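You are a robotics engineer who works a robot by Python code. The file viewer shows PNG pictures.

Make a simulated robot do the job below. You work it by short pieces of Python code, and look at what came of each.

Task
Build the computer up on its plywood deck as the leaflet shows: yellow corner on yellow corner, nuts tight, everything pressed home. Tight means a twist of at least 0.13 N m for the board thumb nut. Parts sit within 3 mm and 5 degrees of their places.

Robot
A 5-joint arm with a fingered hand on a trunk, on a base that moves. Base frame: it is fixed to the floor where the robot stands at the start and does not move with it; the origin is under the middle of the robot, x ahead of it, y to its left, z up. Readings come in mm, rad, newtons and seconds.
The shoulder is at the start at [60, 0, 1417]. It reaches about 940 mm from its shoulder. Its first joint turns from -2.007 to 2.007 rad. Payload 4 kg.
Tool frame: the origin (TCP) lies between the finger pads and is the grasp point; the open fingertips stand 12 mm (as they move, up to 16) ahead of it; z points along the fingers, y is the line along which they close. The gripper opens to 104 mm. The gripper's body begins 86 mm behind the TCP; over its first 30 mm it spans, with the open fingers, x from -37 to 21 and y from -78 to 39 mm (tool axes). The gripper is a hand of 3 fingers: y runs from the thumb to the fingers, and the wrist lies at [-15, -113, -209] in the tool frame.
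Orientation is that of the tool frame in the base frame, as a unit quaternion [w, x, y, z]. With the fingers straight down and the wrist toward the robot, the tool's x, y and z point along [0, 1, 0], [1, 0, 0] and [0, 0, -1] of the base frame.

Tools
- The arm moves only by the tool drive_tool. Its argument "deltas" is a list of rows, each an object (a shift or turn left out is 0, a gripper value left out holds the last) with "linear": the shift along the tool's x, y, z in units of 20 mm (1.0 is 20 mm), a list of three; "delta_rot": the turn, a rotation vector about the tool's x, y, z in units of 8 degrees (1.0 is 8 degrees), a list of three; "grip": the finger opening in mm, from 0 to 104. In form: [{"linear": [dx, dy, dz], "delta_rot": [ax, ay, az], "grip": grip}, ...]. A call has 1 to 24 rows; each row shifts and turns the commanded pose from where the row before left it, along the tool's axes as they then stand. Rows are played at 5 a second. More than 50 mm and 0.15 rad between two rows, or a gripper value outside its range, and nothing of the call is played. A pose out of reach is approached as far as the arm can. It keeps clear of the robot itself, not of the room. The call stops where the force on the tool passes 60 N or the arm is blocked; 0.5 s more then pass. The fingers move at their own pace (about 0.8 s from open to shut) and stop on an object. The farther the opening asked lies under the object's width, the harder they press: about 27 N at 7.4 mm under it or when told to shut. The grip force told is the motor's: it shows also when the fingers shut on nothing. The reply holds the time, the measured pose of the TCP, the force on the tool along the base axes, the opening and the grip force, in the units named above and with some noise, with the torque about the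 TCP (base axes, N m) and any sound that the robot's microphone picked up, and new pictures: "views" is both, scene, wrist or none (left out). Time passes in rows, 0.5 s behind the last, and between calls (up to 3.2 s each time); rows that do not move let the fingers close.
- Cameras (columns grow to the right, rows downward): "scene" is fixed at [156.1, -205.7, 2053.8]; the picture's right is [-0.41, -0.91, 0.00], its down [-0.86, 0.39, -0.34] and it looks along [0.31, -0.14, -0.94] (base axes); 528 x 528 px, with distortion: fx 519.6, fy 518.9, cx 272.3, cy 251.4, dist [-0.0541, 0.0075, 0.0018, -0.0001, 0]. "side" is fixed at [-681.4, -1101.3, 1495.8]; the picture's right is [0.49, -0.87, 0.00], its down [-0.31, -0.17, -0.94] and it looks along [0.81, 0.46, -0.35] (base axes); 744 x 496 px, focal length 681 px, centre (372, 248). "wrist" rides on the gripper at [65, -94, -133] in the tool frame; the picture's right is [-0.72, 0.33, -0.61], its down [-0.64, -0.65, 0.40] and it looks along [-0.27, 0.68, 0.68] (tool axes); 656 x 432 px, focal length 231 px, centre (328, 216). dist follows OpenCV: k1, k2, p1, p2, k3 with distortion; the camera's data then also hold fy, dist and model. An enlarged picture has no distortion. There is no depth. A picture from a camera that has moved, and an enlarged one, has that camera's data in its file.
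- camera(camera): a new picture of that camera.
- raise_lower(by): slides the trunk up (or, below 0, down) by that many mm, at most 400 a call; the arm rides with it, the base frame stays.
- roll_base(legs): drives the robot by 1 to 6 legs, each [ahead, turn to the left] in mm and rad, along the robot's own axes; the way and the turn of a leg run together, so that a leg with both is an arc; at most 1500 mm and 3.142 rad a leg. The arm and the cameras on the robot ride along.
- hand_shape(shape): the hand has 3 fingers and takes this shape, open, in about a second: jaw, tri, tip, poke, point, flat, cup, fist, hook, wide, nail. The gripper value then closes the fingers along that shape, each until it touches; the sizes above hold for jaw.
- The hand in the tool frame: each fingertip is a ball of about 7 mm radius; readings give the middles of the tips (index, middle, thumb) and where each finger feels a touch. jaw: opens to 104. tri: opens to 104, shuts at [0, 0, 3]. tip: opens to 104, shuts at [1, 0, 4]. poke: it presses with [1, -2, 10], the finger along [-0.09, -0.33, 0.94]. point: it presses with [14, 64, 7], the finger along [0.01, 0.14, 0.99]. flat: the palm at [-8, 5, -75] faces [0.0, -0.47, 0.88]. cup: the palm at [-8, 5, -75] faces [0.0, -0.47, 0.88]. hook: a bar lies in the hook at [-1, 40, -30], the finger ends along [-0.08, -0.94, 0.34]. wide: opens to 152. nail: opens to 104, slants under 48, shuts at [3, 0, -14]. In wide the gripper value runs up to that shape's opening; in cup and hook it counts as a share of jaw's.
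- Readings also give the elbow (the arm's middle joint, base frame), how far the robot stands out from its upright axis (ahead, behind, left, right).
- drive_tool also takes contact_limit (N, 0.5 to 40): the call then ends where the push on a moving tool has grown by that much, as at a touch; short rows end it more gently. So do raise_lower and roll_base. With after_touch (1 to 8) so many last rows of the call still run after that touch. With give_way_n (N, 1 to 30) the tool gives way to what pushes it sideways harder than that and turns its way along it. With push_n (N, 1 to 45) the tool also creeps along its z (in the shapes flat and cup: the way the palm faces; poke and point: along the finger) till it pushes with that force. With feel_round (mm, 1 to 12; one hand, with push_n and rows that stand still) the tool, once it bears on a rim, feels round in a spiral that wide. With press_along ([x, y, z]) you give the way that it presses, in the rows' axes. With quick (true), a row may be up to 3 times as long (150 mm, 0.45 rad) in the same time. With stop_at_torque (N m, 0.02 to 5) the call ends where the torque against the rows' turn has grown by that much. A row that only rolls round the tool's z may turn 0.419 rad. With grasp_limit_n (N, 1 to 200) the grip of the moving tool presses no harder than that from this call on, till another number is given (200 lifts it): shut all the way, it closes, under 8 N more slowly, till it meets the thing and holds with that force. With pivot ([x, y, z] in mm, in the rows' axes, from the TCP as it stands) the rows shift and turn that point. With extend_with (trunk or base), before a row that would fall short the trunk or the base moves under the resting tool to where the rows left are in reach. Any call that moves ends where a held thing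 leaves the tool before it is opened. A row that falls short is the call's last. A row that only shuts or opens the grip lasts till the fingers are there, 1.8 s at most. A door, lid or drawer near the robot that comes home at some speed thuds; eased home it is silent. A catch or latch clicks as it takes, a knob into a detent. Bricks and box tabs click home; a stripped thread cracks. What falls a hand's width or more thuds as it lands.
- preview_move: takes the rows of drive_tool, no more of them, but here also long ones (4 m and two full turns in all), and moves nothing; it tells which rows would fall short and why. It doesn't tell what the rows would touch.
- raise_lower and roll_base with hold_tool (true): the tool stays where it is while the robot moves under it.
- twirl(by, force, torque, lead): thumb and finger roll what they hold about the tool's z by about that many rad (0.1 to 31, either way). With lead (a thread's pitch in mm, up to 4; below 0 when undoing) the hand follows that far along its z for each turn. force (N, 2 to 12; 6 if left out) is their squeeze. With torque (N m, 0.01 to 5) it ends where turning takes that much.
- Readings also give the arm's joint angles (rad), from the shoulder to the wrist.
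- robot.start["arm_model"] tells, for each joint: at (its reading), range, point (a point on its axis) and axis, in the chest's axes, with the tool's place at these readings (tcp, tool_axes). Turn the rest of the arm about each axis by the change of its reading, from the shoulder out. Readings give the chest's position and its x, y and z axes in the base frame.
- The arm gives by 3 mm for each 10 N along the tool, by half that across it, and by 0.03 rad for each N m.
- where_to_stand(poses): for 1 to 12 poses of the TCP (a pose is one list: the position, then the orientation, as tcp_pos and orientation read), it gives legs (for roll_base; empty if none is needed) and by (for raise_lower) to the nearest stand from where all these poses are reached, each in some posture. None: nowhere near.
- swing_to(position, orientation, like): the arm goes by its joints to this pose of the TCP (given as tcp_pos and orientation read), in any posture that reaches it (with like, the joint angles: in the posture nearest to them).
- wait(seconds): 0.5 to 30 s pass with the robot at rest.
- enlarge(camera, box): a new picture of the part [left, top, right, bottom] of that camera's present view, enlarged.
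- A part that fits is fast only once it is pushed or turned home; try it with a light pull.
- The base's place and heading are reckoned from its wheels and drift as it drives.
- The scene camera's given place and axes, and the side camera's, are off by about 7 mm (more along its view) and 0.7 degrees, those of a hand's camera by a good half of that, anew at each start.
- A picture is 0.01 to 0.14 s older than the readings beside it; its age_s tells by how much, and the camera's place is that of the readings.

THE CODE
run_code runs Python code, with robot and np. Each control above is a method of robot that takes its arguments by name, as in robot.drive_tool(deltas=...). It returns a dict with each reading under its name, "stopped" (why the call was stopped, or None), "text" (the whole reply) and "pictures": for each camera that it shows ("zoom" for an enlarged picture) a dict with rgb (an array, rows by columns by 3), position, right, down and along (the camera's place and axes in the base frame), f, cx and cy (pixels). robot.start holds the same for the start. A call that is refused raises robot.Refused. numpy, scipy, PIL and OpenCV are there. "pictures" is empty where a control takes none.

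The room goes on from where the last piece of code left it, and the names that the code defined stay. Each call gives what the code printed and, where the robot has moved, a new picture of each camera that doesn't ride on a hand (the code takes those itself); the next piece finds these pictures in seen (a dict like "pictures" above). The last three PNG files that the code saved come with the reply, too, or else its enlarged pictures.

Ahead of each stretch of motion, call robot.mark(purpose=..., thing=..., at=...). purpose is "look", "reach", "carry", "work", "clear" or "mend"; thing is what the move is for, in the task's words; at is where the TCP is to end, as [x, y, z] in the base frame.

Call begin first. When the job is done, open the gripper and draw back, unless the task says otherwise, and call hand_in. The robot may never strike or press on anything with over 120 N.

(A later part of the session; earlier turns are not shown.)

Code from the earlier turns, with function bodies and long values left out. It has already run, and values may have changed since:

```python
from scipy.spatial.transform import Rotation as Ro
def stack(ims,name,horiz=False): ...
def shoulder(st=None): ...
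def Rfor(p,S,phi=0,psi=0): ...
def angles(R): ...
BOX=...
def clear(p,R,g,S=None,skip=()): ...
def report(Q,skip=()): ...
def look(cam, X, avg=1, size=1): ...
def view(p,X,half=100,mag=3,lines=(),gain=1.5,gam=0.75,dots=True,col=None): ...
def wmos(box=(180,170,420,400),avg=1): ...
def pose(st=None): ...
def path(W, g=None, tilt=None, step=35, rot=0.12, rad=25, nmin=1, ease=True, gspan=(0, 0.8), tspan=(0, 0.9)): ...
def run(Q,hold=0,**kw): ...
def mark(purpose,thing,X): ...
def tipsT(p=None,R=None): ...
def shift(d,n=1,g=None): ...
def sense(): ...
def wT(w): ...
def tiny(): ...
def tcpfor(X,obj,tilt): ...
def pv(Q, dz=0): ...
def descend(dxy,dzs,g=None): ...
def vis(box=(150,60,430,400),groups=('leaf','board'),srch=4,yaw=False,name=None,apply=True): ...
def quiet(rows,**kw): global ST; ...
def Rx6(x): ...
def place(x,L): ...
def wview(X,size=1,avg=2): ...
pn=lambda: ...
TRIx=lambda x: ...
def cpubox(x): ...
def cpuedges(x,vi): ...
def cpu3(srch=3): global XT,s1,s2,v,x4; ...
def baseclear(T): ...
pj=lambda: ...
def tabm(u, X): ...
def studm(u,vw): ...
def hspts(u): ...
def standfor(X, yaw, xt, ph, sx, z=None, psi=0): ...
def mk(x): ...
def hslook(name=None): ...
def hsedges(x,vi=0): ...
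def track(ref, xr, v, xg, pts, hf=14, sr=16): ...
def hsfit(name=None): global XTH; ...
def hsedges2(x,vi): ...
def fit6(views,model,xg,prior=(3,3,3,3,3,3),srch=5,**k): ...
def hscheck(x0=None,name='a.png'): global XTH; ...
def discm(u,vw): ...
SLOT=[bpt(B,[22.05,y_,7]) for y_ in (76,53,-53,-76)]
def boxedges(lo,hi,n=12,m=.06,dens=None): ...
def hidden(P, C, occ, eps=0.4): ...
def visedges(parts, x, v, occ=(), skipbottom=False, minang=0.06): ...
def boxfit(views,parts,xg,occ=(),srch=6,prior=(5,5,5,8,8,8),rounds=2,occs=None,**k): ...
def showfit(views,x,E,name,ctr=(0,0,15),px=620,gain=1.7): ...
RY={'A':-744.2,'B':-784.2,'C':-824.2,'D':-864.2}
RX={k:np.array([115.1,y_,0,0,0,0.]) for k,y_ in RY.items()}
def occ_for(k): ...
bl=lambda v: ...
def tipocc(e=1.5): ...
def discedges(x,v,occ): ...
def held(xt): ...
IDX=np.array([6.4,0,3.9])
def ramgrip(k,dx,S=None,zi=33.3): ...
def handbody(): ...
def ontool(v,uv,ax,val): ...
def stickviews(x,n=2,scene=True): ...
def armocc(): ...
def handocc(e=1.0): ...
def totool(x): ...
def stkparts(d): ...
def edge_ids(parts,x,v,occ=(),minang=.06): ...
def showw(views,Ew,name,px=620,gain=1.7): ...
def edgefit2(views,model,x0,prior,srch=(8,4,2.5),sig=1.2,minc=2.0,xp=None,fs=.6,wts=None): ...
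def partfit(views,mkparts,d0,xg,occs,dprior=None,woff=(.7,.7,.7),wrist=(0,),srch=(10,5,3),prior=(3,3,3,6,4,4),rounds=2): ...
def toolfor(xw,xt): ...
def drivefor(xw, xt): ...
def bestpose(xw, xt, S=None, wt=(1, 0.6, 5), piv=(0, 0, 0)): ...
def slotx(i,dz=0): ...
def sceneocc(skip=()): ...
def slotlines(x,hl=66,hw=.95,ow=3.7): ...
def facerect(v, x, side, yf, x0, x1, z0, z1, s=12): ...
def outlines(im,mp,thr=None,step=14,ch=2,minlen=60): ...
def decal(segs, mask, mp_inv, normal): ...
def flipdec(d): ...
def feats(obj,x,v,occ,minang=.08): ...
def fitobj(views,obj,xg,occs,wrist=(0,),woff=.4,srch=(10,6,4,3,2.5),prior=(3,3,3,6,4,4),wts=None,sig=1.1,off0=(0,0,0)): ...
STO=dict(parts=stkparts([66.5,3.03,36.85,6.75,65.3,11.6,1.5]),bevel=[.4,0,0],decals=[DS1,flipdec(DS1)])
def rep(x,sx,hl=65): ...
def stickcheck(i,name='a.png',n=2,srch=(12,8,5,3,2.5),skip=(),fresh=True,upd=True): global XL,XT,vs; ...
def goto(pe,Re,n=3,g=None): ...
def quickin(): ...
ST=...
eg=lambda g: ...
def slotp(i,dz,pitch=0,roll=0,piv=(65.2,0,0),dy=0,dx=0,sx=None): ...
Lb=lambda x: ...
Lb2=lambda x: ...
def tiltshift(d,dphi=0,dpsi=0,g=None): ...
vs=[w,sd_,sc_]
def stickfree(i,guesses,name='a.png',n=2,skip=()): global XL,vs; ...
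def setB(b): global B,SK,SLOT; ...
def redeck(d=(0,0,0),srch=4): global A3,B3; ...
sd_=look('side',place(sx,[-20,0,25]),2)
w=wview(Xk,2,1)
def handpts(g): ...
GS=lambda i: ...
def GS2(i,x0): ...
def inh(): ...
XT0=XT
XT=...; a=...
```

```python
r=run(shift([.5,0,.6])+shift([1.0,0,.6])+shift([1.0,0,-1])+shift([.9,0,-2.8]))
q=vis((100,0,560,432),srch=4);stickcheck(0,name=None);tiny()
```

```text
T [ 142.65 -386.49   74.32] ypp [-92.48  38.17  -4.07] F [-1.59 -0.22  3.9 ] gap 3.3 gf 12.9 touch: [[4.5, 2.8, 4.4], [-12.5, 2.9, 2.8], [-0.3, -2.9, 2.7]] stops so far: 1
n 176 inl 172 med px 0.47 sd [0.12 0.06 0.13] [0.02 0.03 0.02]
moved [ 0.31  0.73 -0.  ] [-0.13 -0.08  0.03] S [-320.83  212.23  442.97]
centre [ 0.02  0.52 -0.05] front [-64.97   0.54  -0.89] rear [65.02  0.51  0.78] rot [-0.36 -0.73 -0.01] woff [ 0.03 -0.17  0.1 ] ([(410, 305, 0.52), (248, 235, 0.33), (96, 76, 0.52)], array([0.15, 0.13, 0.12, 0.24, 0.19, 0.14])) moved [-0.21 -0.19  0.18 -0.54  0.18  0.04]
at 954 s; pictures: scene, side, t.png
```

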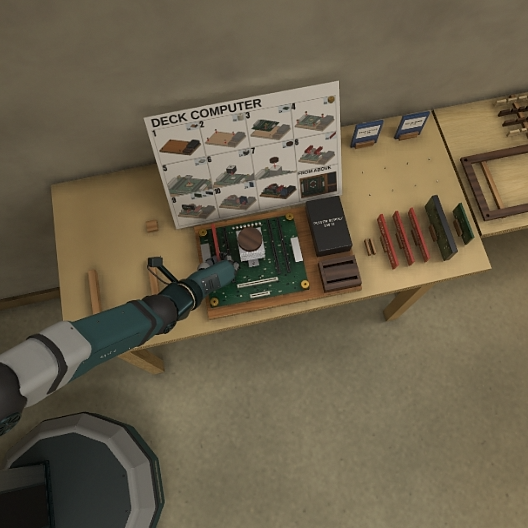

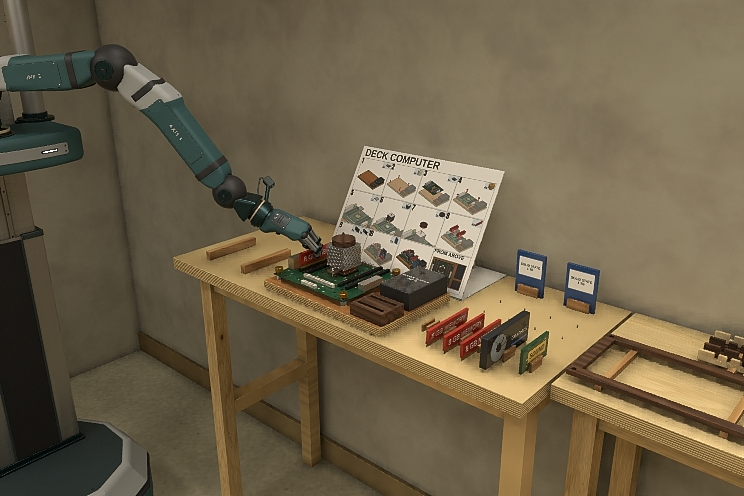

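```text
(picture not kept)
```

```python
Q=[]
for k in range(1,7): Q+=shift([-.6-.2*k,0,-1.2*k],1,0)
r=run(Q,grasp_limit_n=17,contact_limit=9);print(r['fingertips'])
q=vis((100,0,560,432),srch=4);stickcheck(0,name=None);print((tipsT()-XL[:3])@Rx6(XL));tiny()
```

```text
T [ 143.04 -386.92   71.1 ] ypp [-92.55  38.48  -4.48] F [-0.64  1.02 10.1 ] gap 3.3 gf 16.7 touch: [[6.2, 2.9, 3.7], [-10.7, 3.2, 3.4], [0.8, -2.9, 2.8]] stops so far: 1
[[6.2, 7.3, 3.6], [-11.6, 7.4, 2.6], [0.6, -7.8, 2.1]]
n 175 inl 172 med px 0.49 sd [0.12 0.06 0.13] [0.02 0.03 0.02]
moved [-1.03  1.26  0.33] [-0.03 -0.03  0.01] S [-321.56  213.03  442.5 ]
centre [ 0.29  0.52 -1.54] front [-64.67   0.49  -3.81] rear [65.25  0.54  0.73] rot [-0.39 -2.    0.01] woff [-0.02 -0.3   0.15] ([(402, 302, 0.51), (260, 250, 0.3), (99, 80, 0.51)], array([0.14, 0.13, 0.13, 0.24, 0.19, 0.14])) moved [ 1.06  0.13  1.31  0.64 -1.69  0.12]
[[-10.79  -7.5   32.32]
 [-25.71  -8.08  22.58]
 [-15.96   7.49  29.12]]
at 955 s; pictures: scene, side, t.png
```

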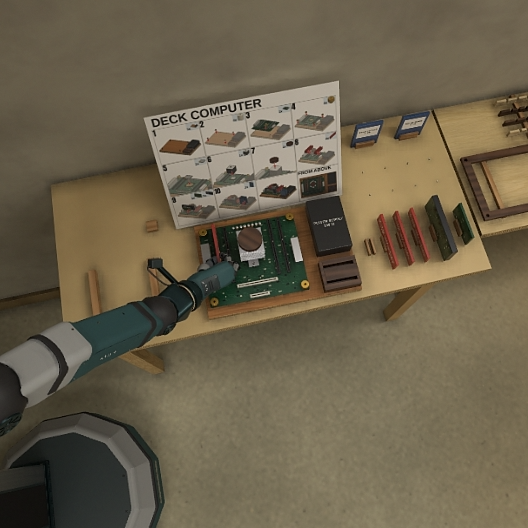

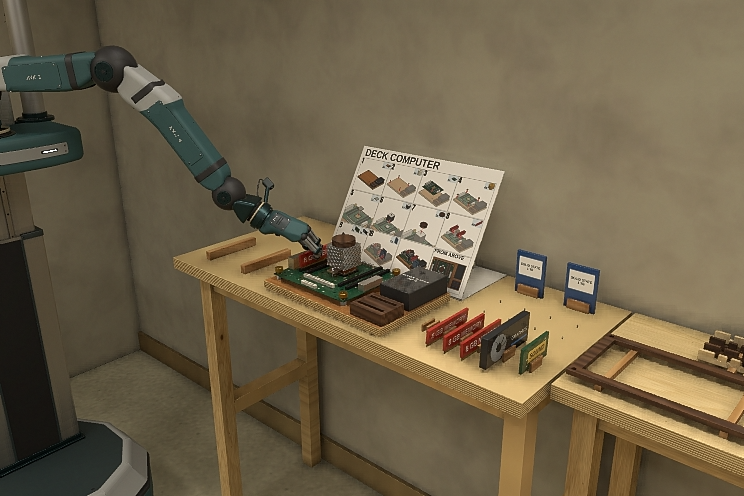

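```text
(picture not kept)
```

```python
Q=[]
for k in range(1,5): Q+=shift([-.3*k,.1*k,-1.2*k],1,0)
r=run(Q,grasp_limit_n=20,contact_limit=6);print(r['fingertips'])
q=vis((100,0,560,432),srch=4);stickcheck(0,name=None);print((tipsT()-XL[:3])@Rx6(XL),tipsT()-SLOT[0]);tiny()
```

```text
T [ 141.14 -384.42   65.65] ypp [-92.55  38.48  -4.48] F [-0.37 -0.96  4.9 ] gap 2.5 gf 19.8 touch: [[5.8, 4.9, 4.4], [-9.4, 2.9, 2.4], [2.0, -2.8, 2.3]] stops so far: 1 stopped in row 4: the force on the tool changed by as much as was asked; the commanded pose now lies on the row's line, as far along as the tool got
[[6.6, 6.1, 4.4], [-10.4, 7.8, 2.6], [2.7, -5.0, 1.3]]
n 166 inl 162 med px 0.48 sd [0.13 0.06 0.13] [0.02 0.03 0.02]
moved [-1.12 -1.41  0.1 ] [-0.03 -0.08 -0.12] S [-322.52  211.51  441.5 ]
centre [-0.89 -2.89 -7.82] front [-65.88  -2.88  -8.64] rear [64.11 -2.9  -6.99] rot [-6.04 -0.72 -0.05] woff [ 0.03 -0.02  0.02] ([(76, 39, 1.09), (150, 108, 0.66), (105, 91, 0.48)], array([0.2 , 0.22, 0.21, 0.55, 0.34, 0.21])) moved [ 0.72 -3.2  -0.6  -9.83  2.36 -0.1 ]
[[-11.48  -6.33  31.76]
 [-26.06  -7.55  22.76]
 [-16.28   4.84  32.14]] [[-12.92  -5.49  24.29]
 [-27.45  -7.25  15.28]
 [-17.41   5.79  23.42]]
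at 957 s; pictures: scene, side, t.png
```

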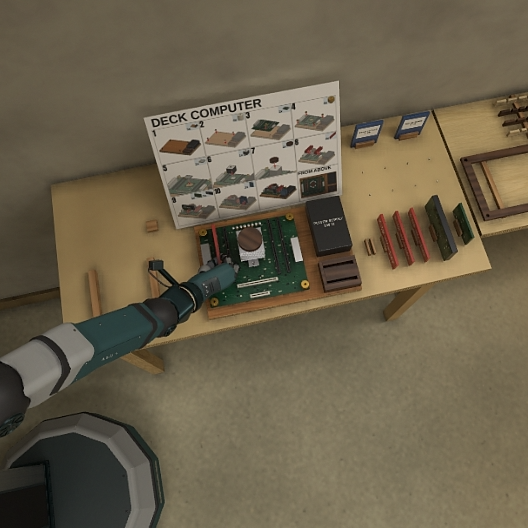

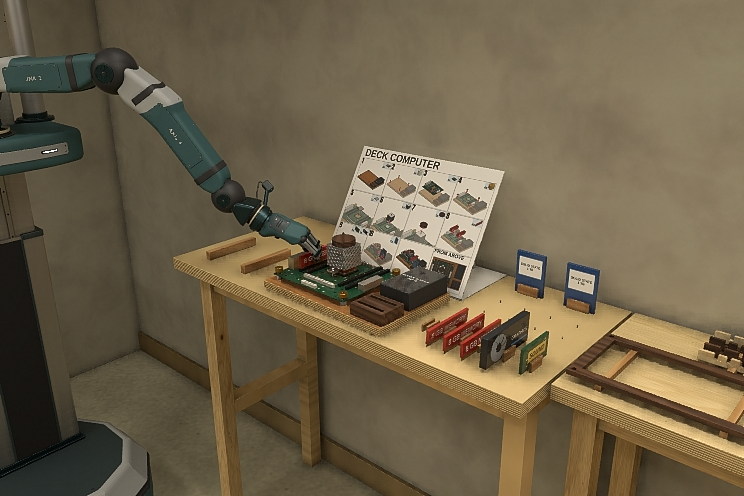

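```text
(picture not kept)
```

```python
GS3=lambda i:[slotp(i,dz,pit,roll,piv=(0,0,0),dy=.5,dx=.3) for roll in (-4,0,4) for pit,dz in ((0,-6),(-1,-4.5),(-2,-3),(-3,-2))]
x=stickfree(0,GS3(0));print((tipsT()-x[:3])@Rx6(x));print(ST['text'])
```

```text
centre [ 0.37  0.43 -3.01] front [-64.56   0.3   -6.08] rear [65.3   0.55  0.06] rot [-0.42 -2.71  0.1 ] [ 0.08 -0.18  0.18] [(393, 291, 0.51), (213, 207, 0.32), (96, 86, 0.3)]
[[-11.85  -6.44  27.85]
 [-26.73  -8.51  19.52]
 [-16.65   4.72  27.29]]
time_s: 956.9
tcp_pos: [549.1, -225.7, 925.4]
orientation: [0.065, 0.941, -0.073, 0.325]
force: [-0.5, -0.9, 4.9]
moment: [0.0, 0.01, 0.02]
finger_gap: 2.5
grip_force: 19.8
shape: jaw
fingertips: [[6.6, 6.1, 4.4], [-10.4, 7.8, 2.6], [2.7, -5.0, 1.3]]
touch: [[5.8, 4.9, 4.4], [-9.4, 2.9, 2.4], [2.0, -2.8, 2.3]]
joint angles: [-0.613, 1.342, 0.0, 1.199, 0.0, -0.356, 0.862]
elbow: [324.3, 129.2, 1343.3]
joints allow a turn about the tool's z of: [0.0, 0.0]
trunk travel left (down, up): [-815.0, 175.0]
robot x, y, heading: [181.4, 492.4, -1.708]
stands out: [703.0, 286.0, 482.0, 326.0]
chest position: [180.6, 490.3, 1301.3]
chest axes: [[-0.1383, -0.9904, 0.0002], [0.9904, -0.1383, 0.0], [0.0001, 0.0002, 1.0]]
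stops so far: 1
stopped in row 4: the force on the tool changed by as much as was asked; the commanded pose now lies on the row's line, as far along as the tool got
at 957 s; pictures: a.png
```

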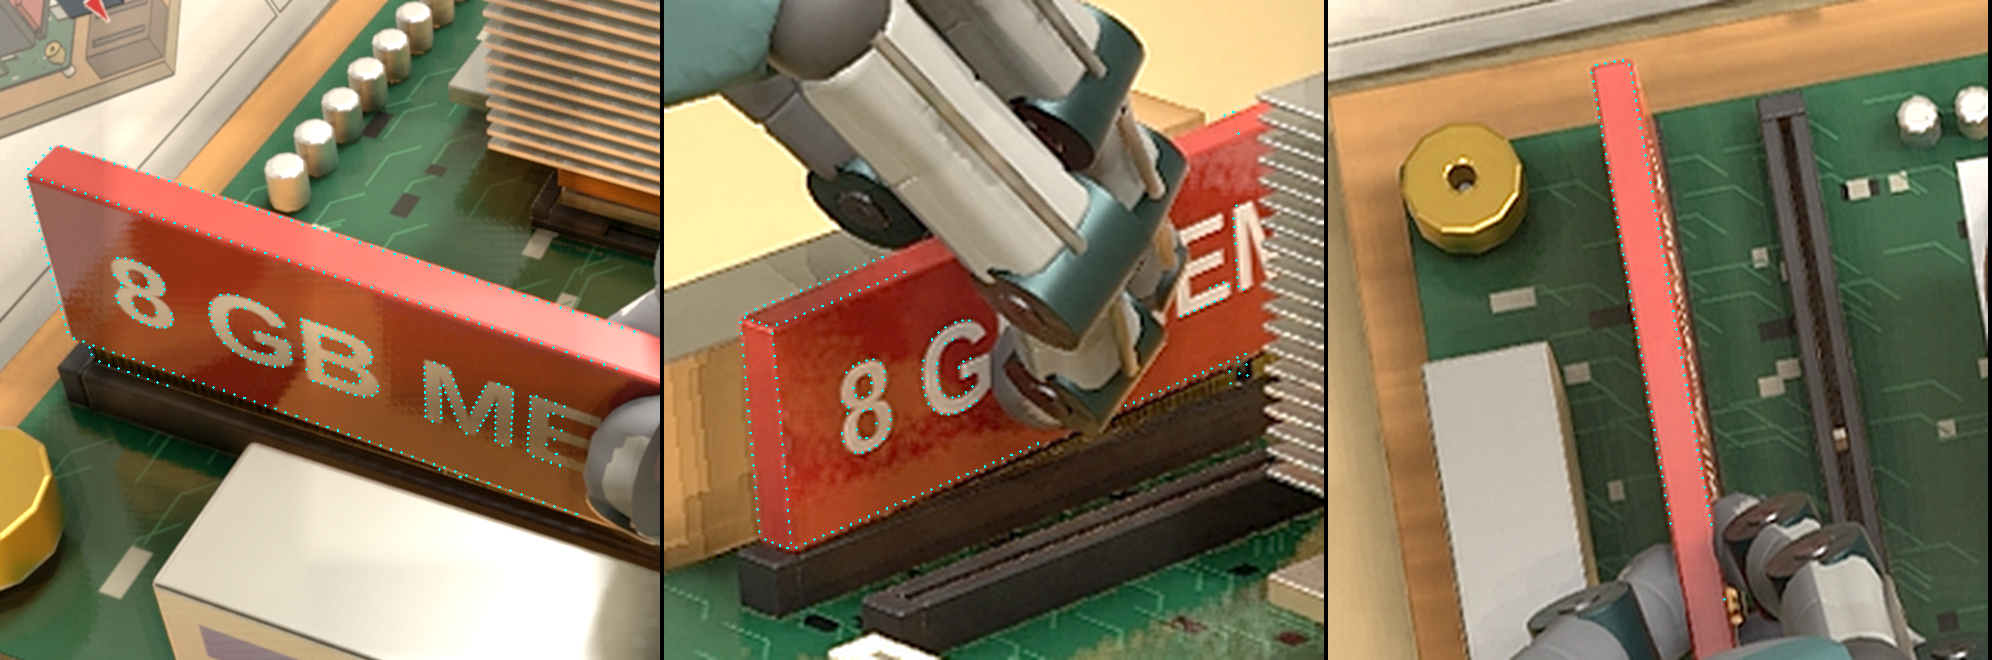

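```python
mark('clear','RAM stick',pose()[0]+[0,0,25])
r=run(shift([0,0,1],1,0)+shift([0,0,2],1,0),grasp_limit_n=5,hold=1);print(r['fingertips'])
Q=shift([0,-.3,1],1,7.5)+shift([0,-.5,3])+shift([0,-.5,6])+shift([0,-.5,10])
r=run(Q);print(r['fingertips'],r['time_s'])
q=vis((100,0,560,432),srch=4)
x=stickfree(0,[XL]+GS3(0)[2::4]);print((tipsT()-x[:3])@Rx6(x))
```

```text
T [ 139.   -384.46   64.76] ypp [-92.6   38.1   -3.83] F [-0.55 -1.18  2.4 ] gap 3.6 gf 5.0 touch: [[6.1, 2.3, 3.5], [-11.2, 3.4, 3.0], [0.7, -3.3, 1.9]] stops so far: 1
[[7.5, 5.8, 3.7], [-10.4, 8.1, 2.8], [1.3, -6.5, 1.6]]
T [ 139.9  -384.08   74.43] ypp [-92.52  38.06  -3.78] F [ 0.11  1.43 -0.4 ] gap 7.0 gf 0.2 touch: [-, [-10.4, 3.6, 2.8], [0.8, -2.7, 2.6]] stops so far: 1
[[7.1, 10.3, 3.4], [-9.9, 9.5, 4.2], [1.6, -9.1, 1.7]] 959.2
n 176 inl 173 med px 0.48 sd [0.12 0.06 0.13] [0.02 0.03 0.02]
moved [ 1.51 -0.59  0.75] [-0.19 -0.1  -0.04] S [-320.77  210.64  442.35]
centre [ 0.42  0.55 -3.11] front [-64.51   0.5   -6.15] rear [65.35  0.61 -0.07] rot [-0.78 -2.68  0.03] [ 0.09 -0.06  0.06] [(366, 279, 0.53), (283, 271, 0.33), (94, 78, 0.31)]
[[-10.34  -9.83  38.45]
 [-23.73  -9.4   27.93]
 [-15.52   9.52  35.63]]
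at 959 s; pictures: scene, side, a.png
```

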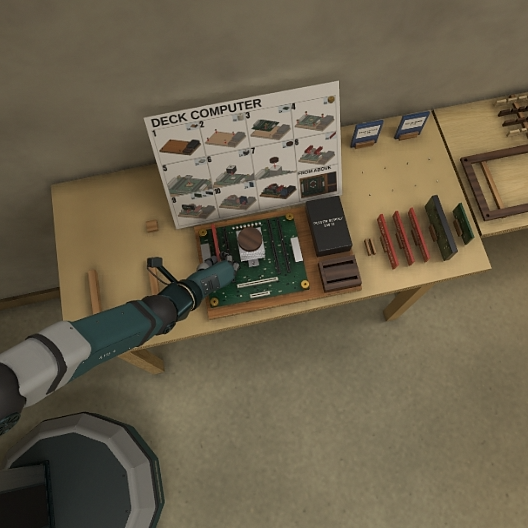

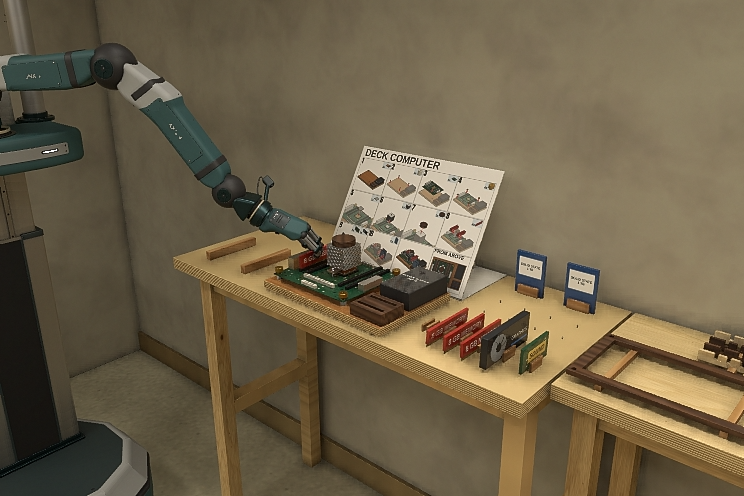

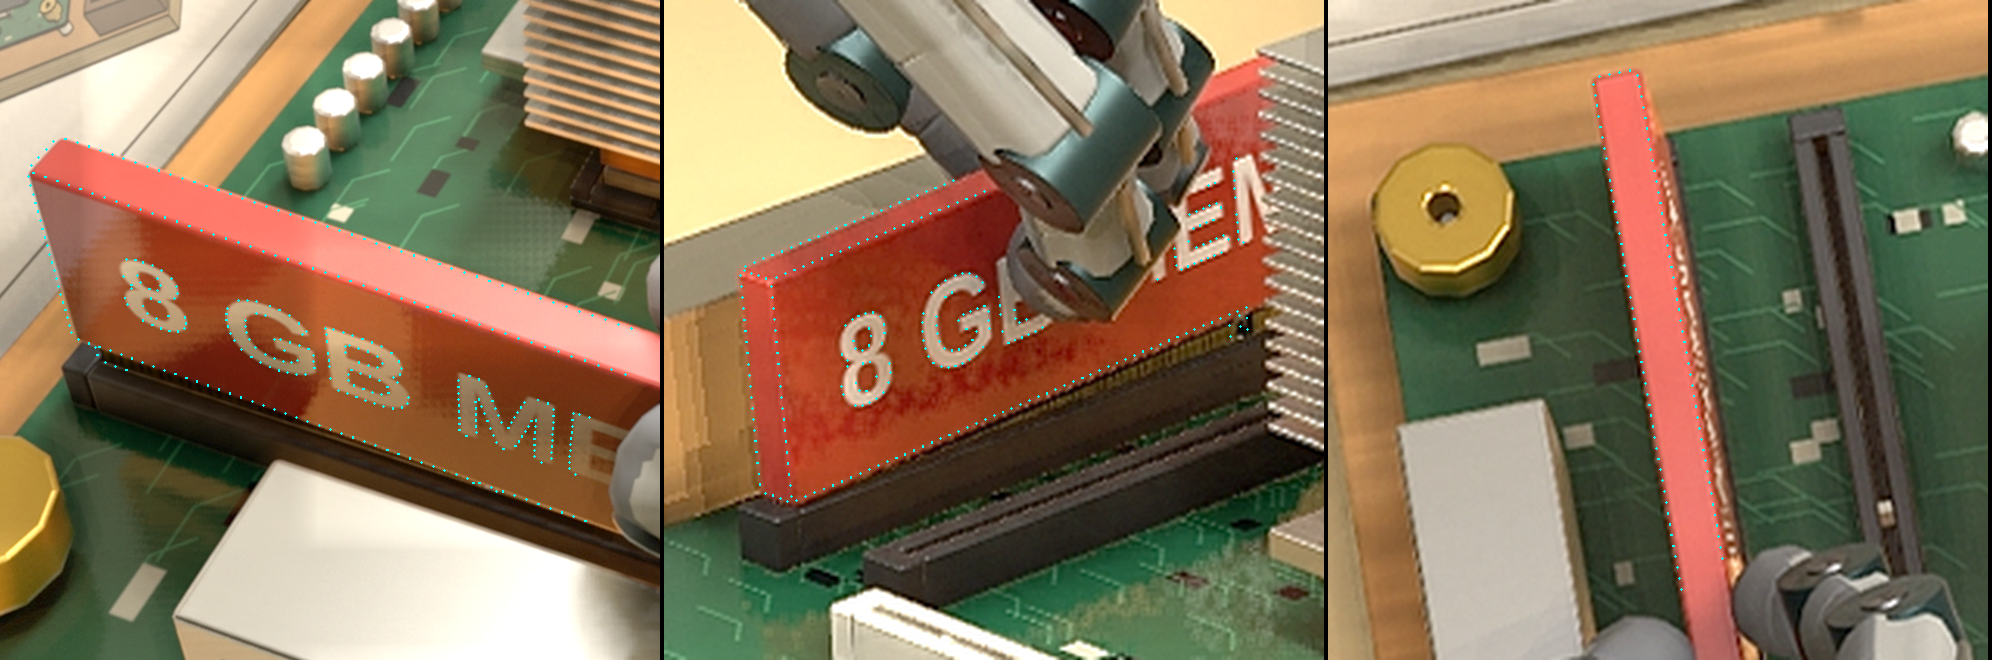

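```python
PP=np.array([3.2,-.5,3.6])
BOX['s1']=([SLOT[0][0]-67,SLOT[0][1]-5,0],[SLOT[0][0]+67,SLOT[0][1]+5,42.6+37])
Xp=place(XL,[3,0,36.85+7.5])-[0,.3,0];tl=(np.radians(-5),0);G=tcpfor(Xp,PP,tl);RG=Rfor(G,shoulder(),*tl)
print(G-SLOT[0],np.degrees(angles(RG)),clear(G-[0,0,10],RG,0,shoulder(),skip=('s1',)),G+np.array([[6.4,7,3.9],[-11,7,4.2],[0,-8,3.1]])@RG.T-SLOT[0])
p_,R_=pose()
Q=shift([0,0,6],1,10.5)+shift([0,0,15])
Q2=path([p_+[0,0,30],G+[-4,2,22],G+[0,0,7]],g=0,tilt=tl,rad=10,step=14,tspan=(.22,.9),gspan=(.4,.8));Q+=[q_ for q_ in Q2 if q_[0][2]>p_[2]+19 ]
print([(q_[0]-SLOT[0]).round(0).tolist()+[round(np.degrees(angles(q_[1])[1])),q_[2]] for q_ in Q]);report(Q[2:]);print(pv(Q))
```

```text
[-0.32 -1.56 45.19] [-45.37  -5.    -0.  ] (2.1, 'hs', 11) [[  8.89  -2.3   40.75]
 [ -3.46 -14.49  41.97]
 [ -6.13   3.95  42.11]]
[[-19.0, 2.0, 39.0, 38, 10.5], [-19.0, 2.0, 48.0, 38, None], [-19.0, 2.0, 55.0, 30, 0], [-18.0, 2.0, 58.0, 25, 0], [-17.0, 2.0, 61.0, 21, 0], [-15.0, 2.0, 63.0, 16, 0], [-13.0, 1.0, 64.0, 12, 0], [-11.0, 1.0, 65.0, 8, 0], [-9.0, 1.0, 65.0, 4, 0], [-6.0, 0.0, 65.0, 1, 0], [-4.0, -0.0, 62.0, -3, 0], [-1.0, -1.0, 56.0, -5, 0], [-0.0, -2.0, 52.0, -5, 0]]
rows 11 clear (2.3, 's1', 7, 0) | q (array([-0.67,  1.24,  0.79, -0.17, -0.14]), array([-0.62,  1.37,  1.21,  0.33,  0.73]), 669)
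every row is in reach
at 959 s; pictures: scene, side
```

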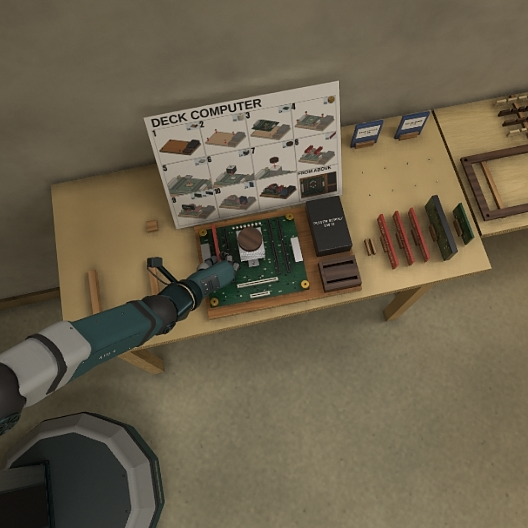

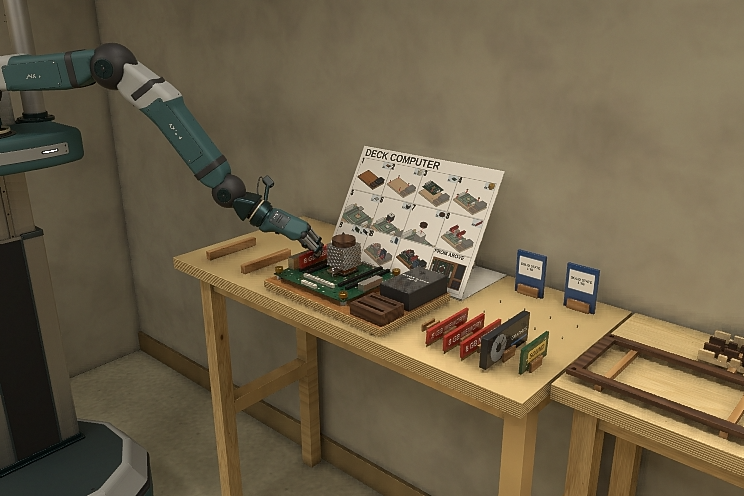

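```python
Q=[(a,b,(10.5 if i==0 else 0 if i>=6 else None)) for i,(a,b,c_) in enumerate(Q)]
mark('reach','RAM stick',G)
r=run(Q,hold=2,grasp_limit_n=200);print(r['fingertips'])
q=vis((100,0,560,432),srch=5)
x=stickfree(0,[XL],name=None);print((tipsT()-x[:3])@Rx6(x))
p_,R_=pose();sd_=look('side',p_,2);w=wview(p_,2,1)
stack([view(w,p_,350,1.2,bl(w),gain=2),view(sd_,p_,140,3,bl(sd_),gain=2)],'a.png',True)
```

```text
Traceback (most recent call last):
  File "code341", line 3, in <module>
    r=run(Q,hold=2,grasp_limit_n=200);print(r['fingertips'])
  File "code21", line 46, in run
    r=rec(robot.drive_tool(deltas=rows[i:i+k],**kw))
          ~~~~~~~~~~~~~~~~^^^^^^^^^^^^^^^^^^^^^^^^^
Refused: row 3 steps farther than a row can; nothing moved
at 959 s; pictures: scene, side
```

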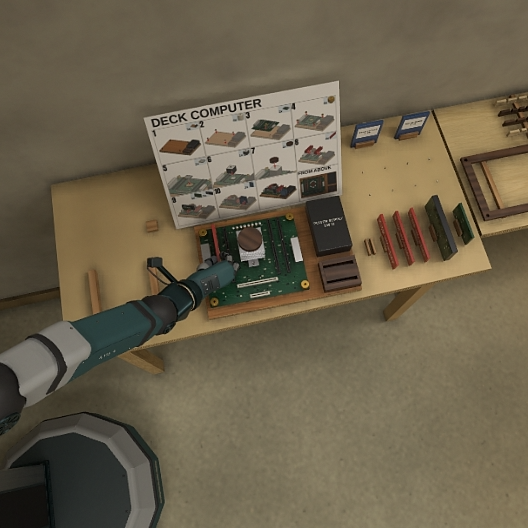

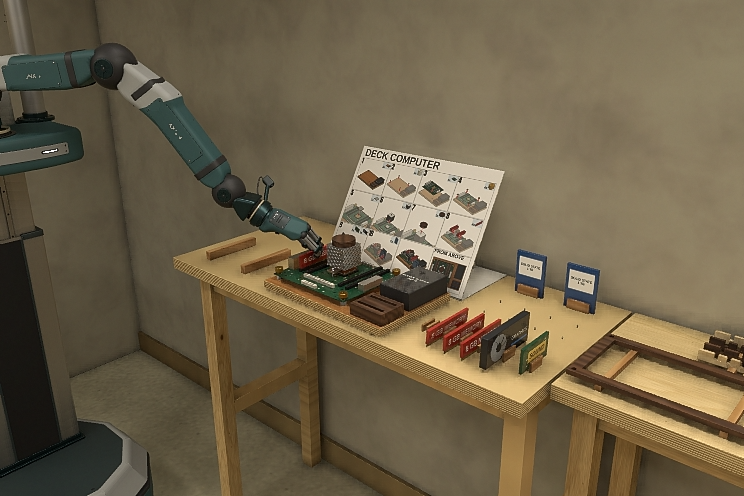

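```python
Q=path([p_+[0,0,30],G+[-4,2,22],G+[0,0,7]],tilt=tl,rad=10,step=12,tspan=(.25,.9))
Q=[(a,b,(10.5 if i==0 else 0 if i>=7 else None)) for i,(a,b,c_) in enumerate(Q)]
print([(q_[0]-SLOT[0]).round(0).tolist()+[round(np.degrees(angles(q_[1])[1])),q_[2]] for q_ in Q])
r=run(Q,hold=2,grasp_limit_n=200);print(r['fingertips'])
q=vis((100,0,560,432),srch=5)
x=stickfree(0,[XL],name=None);print((tipsT()-x[:3])@Rx6(x))
p_,R_=pose();sd_=look('side',p_,2);w=wview(p_,2,1)
stack([view(w,p_,350,1.2,bl(w),gain=2),view(sd_,p_,140,3,bl(sd_),gain=2)],'a.png',True)
```

```text
[[-19.0, 2.0, 39.0, 38, 10.5], [-19.0, 2.0, 50.0, 37, None], [-19.0, 2.0, 55.0, 31, None], [-18.0, 2.0, 59.0, 26, None], [-17.0, 2.0, 61.0, 21, None], [-15.0, 2.0, 63.0, 17, None], [-13.0, 1.0, 64.0, 13, None], [-11.0, 1.0, 65.0, 8, 0], [-8.0, 1.0, 65.0, 5, 0], [-6.0, 0.0, 64.0, 1, 0], [-3.0, -0.0, 62.0, -3, 0], [-1.0, -1.0, 56.0, -5, 0], [-0.0, -2.0, 52.0, -5, 0]]
T [ 159.38 -388.88   95.01] ypp [-45.49  -5.06  -0.27] F [-0.33  0.96  0.2 ] gap 0.3 gf 27.3 mean force: [0.46, -0.04, 0.12] stops so far: 1
[[5.7, 3.3, 4.0], [-10.1, 3.8, 2.7], [-1.2, 0.9, -0.1]]
n 215 inl 213 med px 0.55 sd [0.1  0.05 0.06] [0.01 0.01 0.01]
moved [ 0.79  0.24 -0.29] [ 0.09 -0.08  0.  ] S [-319.99  210.94  442.05]
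centre [ 0.18  0.3  -2.23] front [-64.73   0.87  -5.61] rear [65.09 -0.27  1.15] rot [ 0.05 -2.98 -0.5 ] [ 0.03 -0.06  0.03] [(21, 19, 0.32), (16, 11, 0.59), (18, 16, 0.21)]
[[  8.15  -0.59  49.52]
 [ -2.08 -12.27  52.76]
 [  2.17  -3.65  54.52]]
at 962 s; pictures: scene, side, a.png
```

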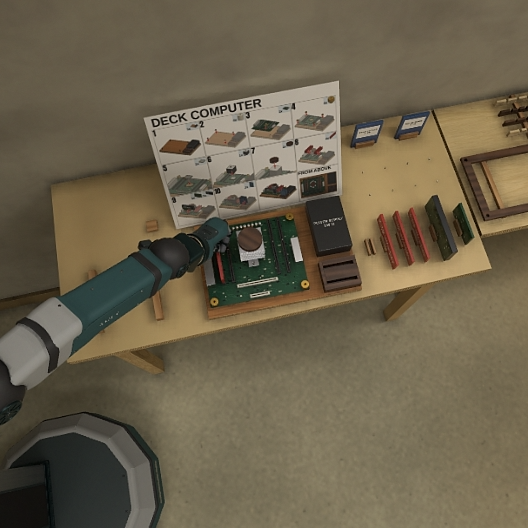

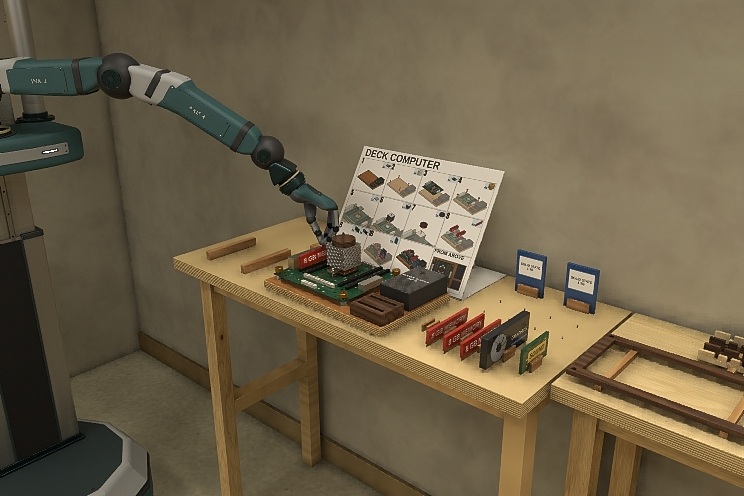

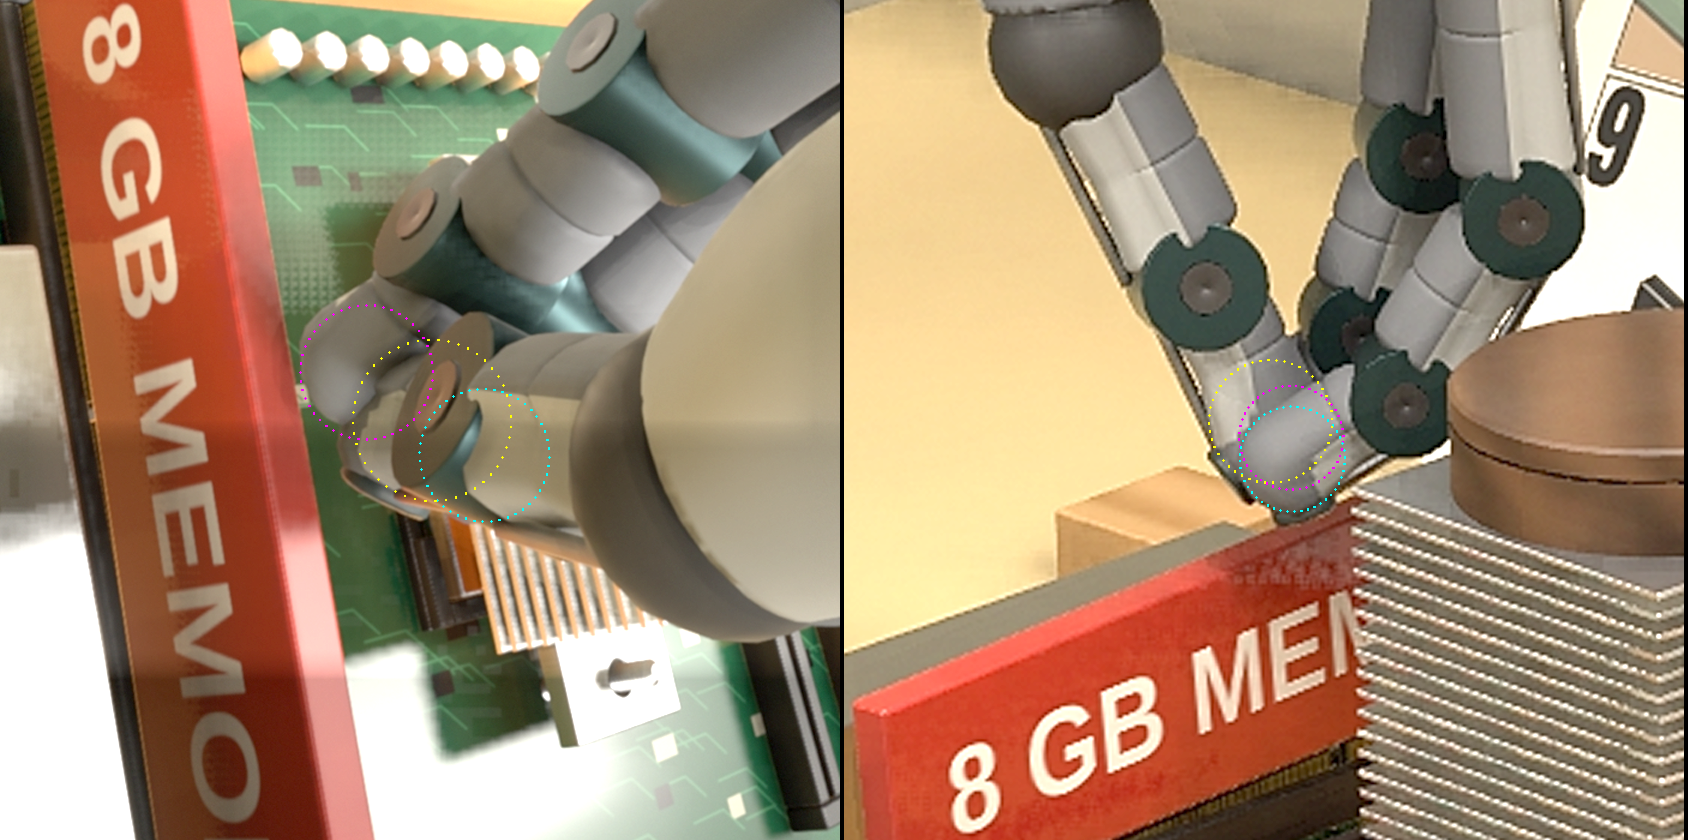

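```python
mark('work','RAM stick',pose()[0]-[0,0,10])
Q=descend([-2.5,.7],[3,5.5,7.5,9,10.5,12,13.5,15,16.5,18,19.5])
r=run(Q,contact_limit=24);print(r['fingertips'],r['time_s'])
q=vis((100,0,560,432),srch=5)
def stickside(i,guesses,name='a.png',n=2,skip=(),box=(130,130,400,400)):
    global vs,XL
    sx=slotx(i);vs=[wT(wmos(box,1)),look('side',place(sx,[-10,0,15]),n),look('scene',place(sx,[0,0,15]),n)];HO=handocc(2)+handbody()+sceneocc(tuple(skip)+('s%d'%(i+1),))+[(sx,[-70,-3.8,-7],[70,3.8,0])];best=None
    for g_ in guesses:
        x,off,inf,Ew=fitobj(vs,STO,g_,[HO,HO+armocc(),HO+armocc()],srch=(14,10,6,3,2.5),woff=.3);sc=sum(a[1] for a in inf[0])
        if best is None or sc>best[0]: best=(sc,x,off,inf,Ew)
    _,XL,off,inf,Ew=best;print(*rep(XL,sx),off,inf[0])
    if name: showw(vs,Ew,name,px=660,gain=2)
    return XL
x=stickside(0,GS3(0));print((tipsT()-x[:3])@Rx6(x))
```

```text
T [ 162.93 -389.16   85.17] ypp [-45.6   -4.96  -0.97] F [ 2.06  1.19 15.6 ] gap 0.3 gf 26.5 heard: snap stops so far: 1
[[6.8, 2.7, 4.3], [-10.1, 3.8, 2.7], [-2.3, 1.5, 1.5]] 964.9
n 208 inl 205 med px 0.56 sd [0.1  0.05 0.06] [0.01 0.01 0.01]
moved [-1.    1.23 -0.22] [ 0.05 -0.08  0.01] S [-322.3   213.61  442.63]
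centre [ 0.22  0.33 -6.09] front [-64.78   0.3   -5.94] rear [65.22  0.36 -6.25] rot [-4.2   0.14  0.03] [ 0.18 -0.33  0.15] [(622, 516, 0.44), (431, 411, 0.31), (143, 108, 0.71)]
[[  7.51  -2.03  43.6 ]
 [ -3.35 -14.94  45.71]
 [  0.46  -7.73  46.73]]
at 965 s; pictures: scene, side, a.png
```

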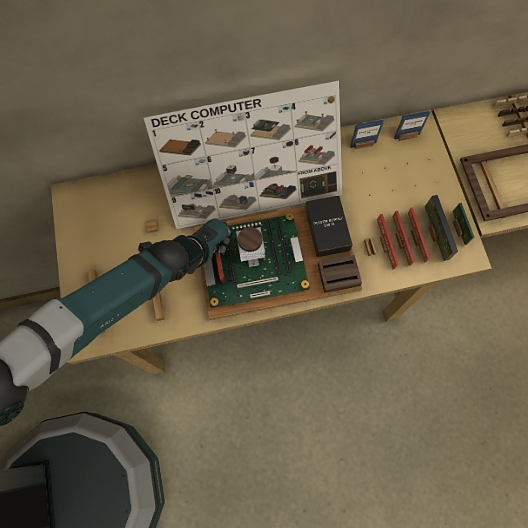

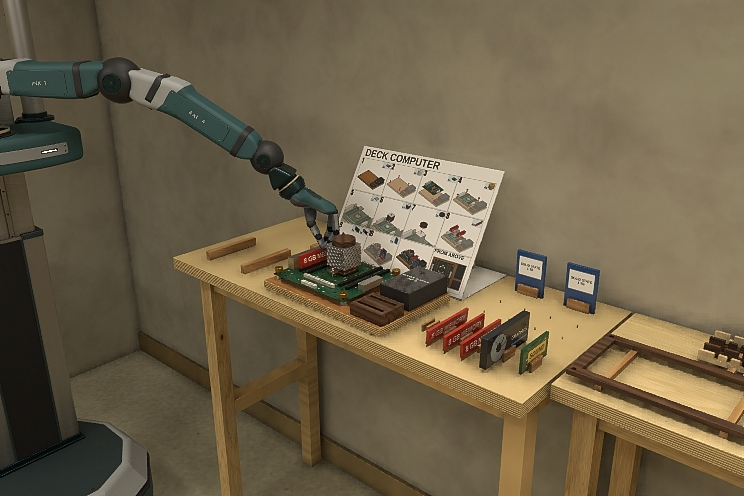

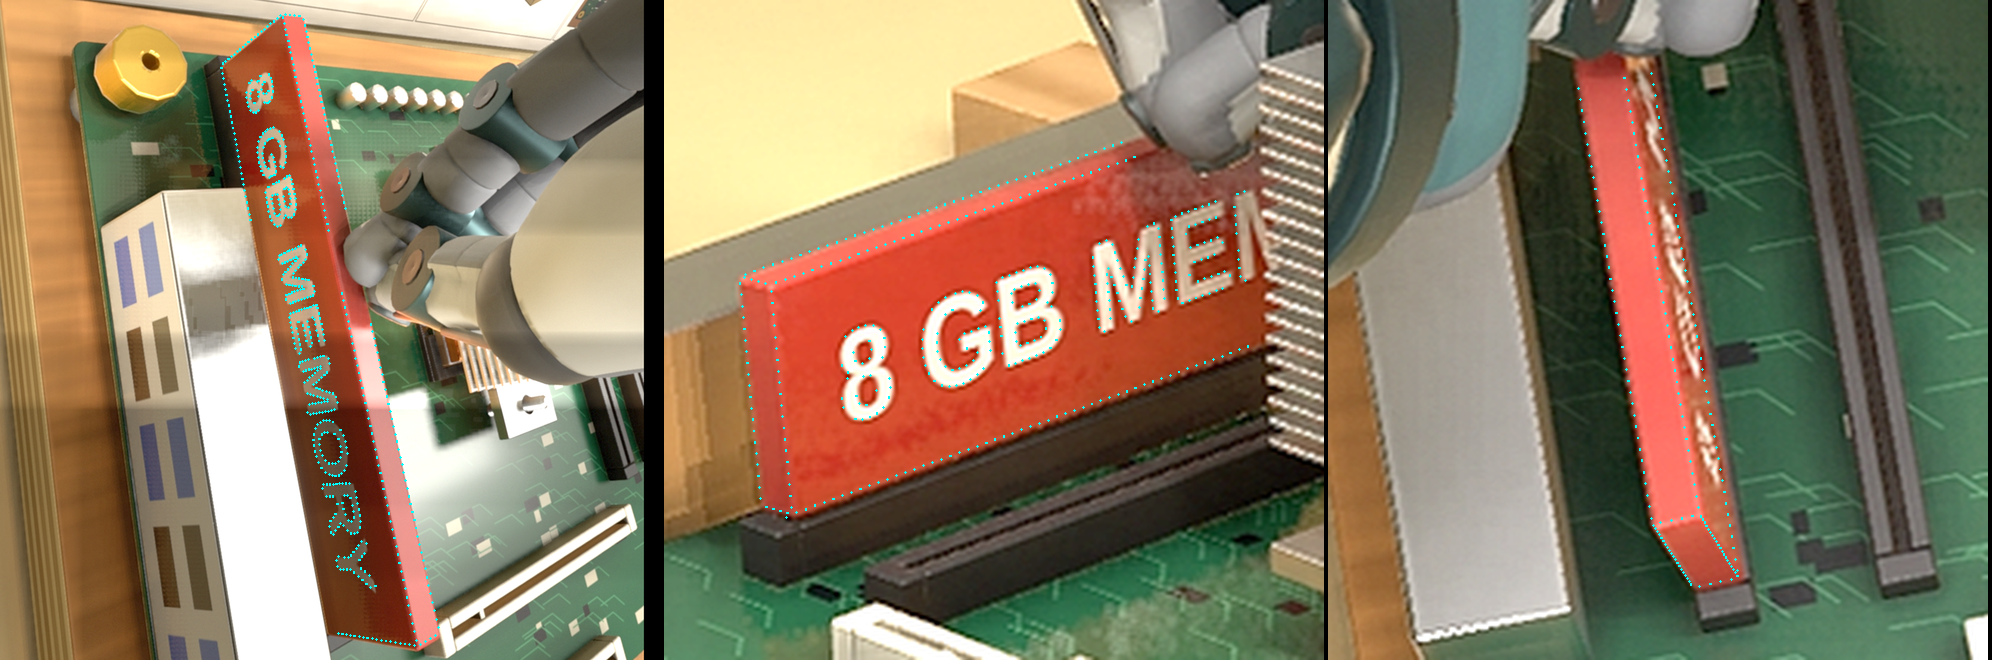

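```python
import inspect
tiny()
```

```text
at 965 s; pictures: t.png
```

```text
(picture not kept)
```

```python
tiny()
```

```text
at 965 s; pictures: t.png
```

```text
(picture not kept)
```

```python
tiny()
```

```text
at 965 s; pictures: t.png
```

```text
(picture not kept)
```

```python
print({k:np.round(v,1).tolist() for k,v in BOX.items()});print(RX,RY,IDX,STO['parts'],STO['bevel'])
tiny()
```

```text
{'table': [[0, -2200, -900], [460, 0, 0]], 'psu': [[112.2, -695.7, 0.0], [244.0, -609.8, 66.0]], 'bay': [[23.2, -692.4, 0.0], [96.1, -605.9, 48.0]], 'deck': [[16.1, -699.8, 0.0], [254.0, -334.8, 21.4]], 'board': [[37.9, -579.2, 0.0], [235.1, -345.0, 42.6]], 'io': [[89.5, -369.1, 0.0], [189.6, -346.3, 62.6]], 'hs': [[129.7, -491.4, 0.0], [187.4, -433.7, 104.0]], 'gfx': [[40, -918, 0], [190, -903, 68]], 'snd': [[66, -976, 0], [160, -965, 52]], 'ssd': [[380, -960, 0], [405, -765, 101]], 'wall': [[470, -3000, -900], [600, 1200, 2000]], 'rails': [[50.0, -232.0, 0.0], [200.0, -78.0, 22.5]], 'conn': [[103.4, -575.4, 0.0], [163.9, -555.2, 50.6]], 'disc': [[131.1, -490.2, 100.0], [186.3, -435.0, 117.5]], 'rB': [[48.5, -789.0, 0.0], [181.5, -781.0, 37.3]], 'rC': [[48.5, -829.1, 0.0], [181.5, -821.1, 37.3]], 'rD': [[48.5, -869.1, 0.0], [181.5, -861.1, 37.3]], 's1': [[93.6, -391.7, 0.0], [227.6, -381.7, 79.6]]}
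{'A': array([ 114.76, -744.6 ,   -0.04,   -1.2 ,    0.11,    0.17]), 'B': array([ 114.99, -785.05,    0.25,   -1.94,    0.08,    0.16]), 'C': array([ 114.94, -825.07,    0.38,    3.41,    0.04,   -0.03]), 'D': array([ 114.96, -865.07,    0.1 ,   -2.45,    0.05,    0.01])} {'A': -744.2, 'B': -784.2, 'C': -824.2, 'D': -864.2} [6.4 0.  3.9] [([-66.2, -3.03, 6.75], [66.2, 3.03, 36.85]), ([-65.2, -0.7, 0], [10.1, 0.7, 6.75]), ([13.1, -0.7, 0], [65.2, 0.7, 6.75])] [0.4, 0, 0]
at 965 s; pictures: t.png
```

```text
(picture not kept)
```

```python
p,R=pose();print(p,np.degrees(angles(R)),shoulder())
mark('clear','RAM stick',p+[0,0,35])
r=run(shift([0,0,6],1)+shift([0,0,18],1)+shift([0,0,32],1),hold=1)
x=stickside(0,GS3(0))
```

```text
[ 161.93 -387.92   84.94] [-45.6   -4.96  -0.97] [-322.3   213.61  442.63]
T [ 156.5  -386.73  108.78] ypp [-45.61  -5.06  -0.33] F [0.41 0.66 0.5 ] gap 0.3 gf 27.1 stops so far: 1
centre [ 0.01  0.74 -6.02] front [-64.99   0.63  -5.96] rear [65.01  0.86 -6.08] rot [-0.42  0.05  0.1 ] [-1.24  0.62  0.29] [(677, 603, 0.55), (452, 430, 0.32), (114, 83, 0.9)]
at 966 s; pictures: scene, side, a.png
```

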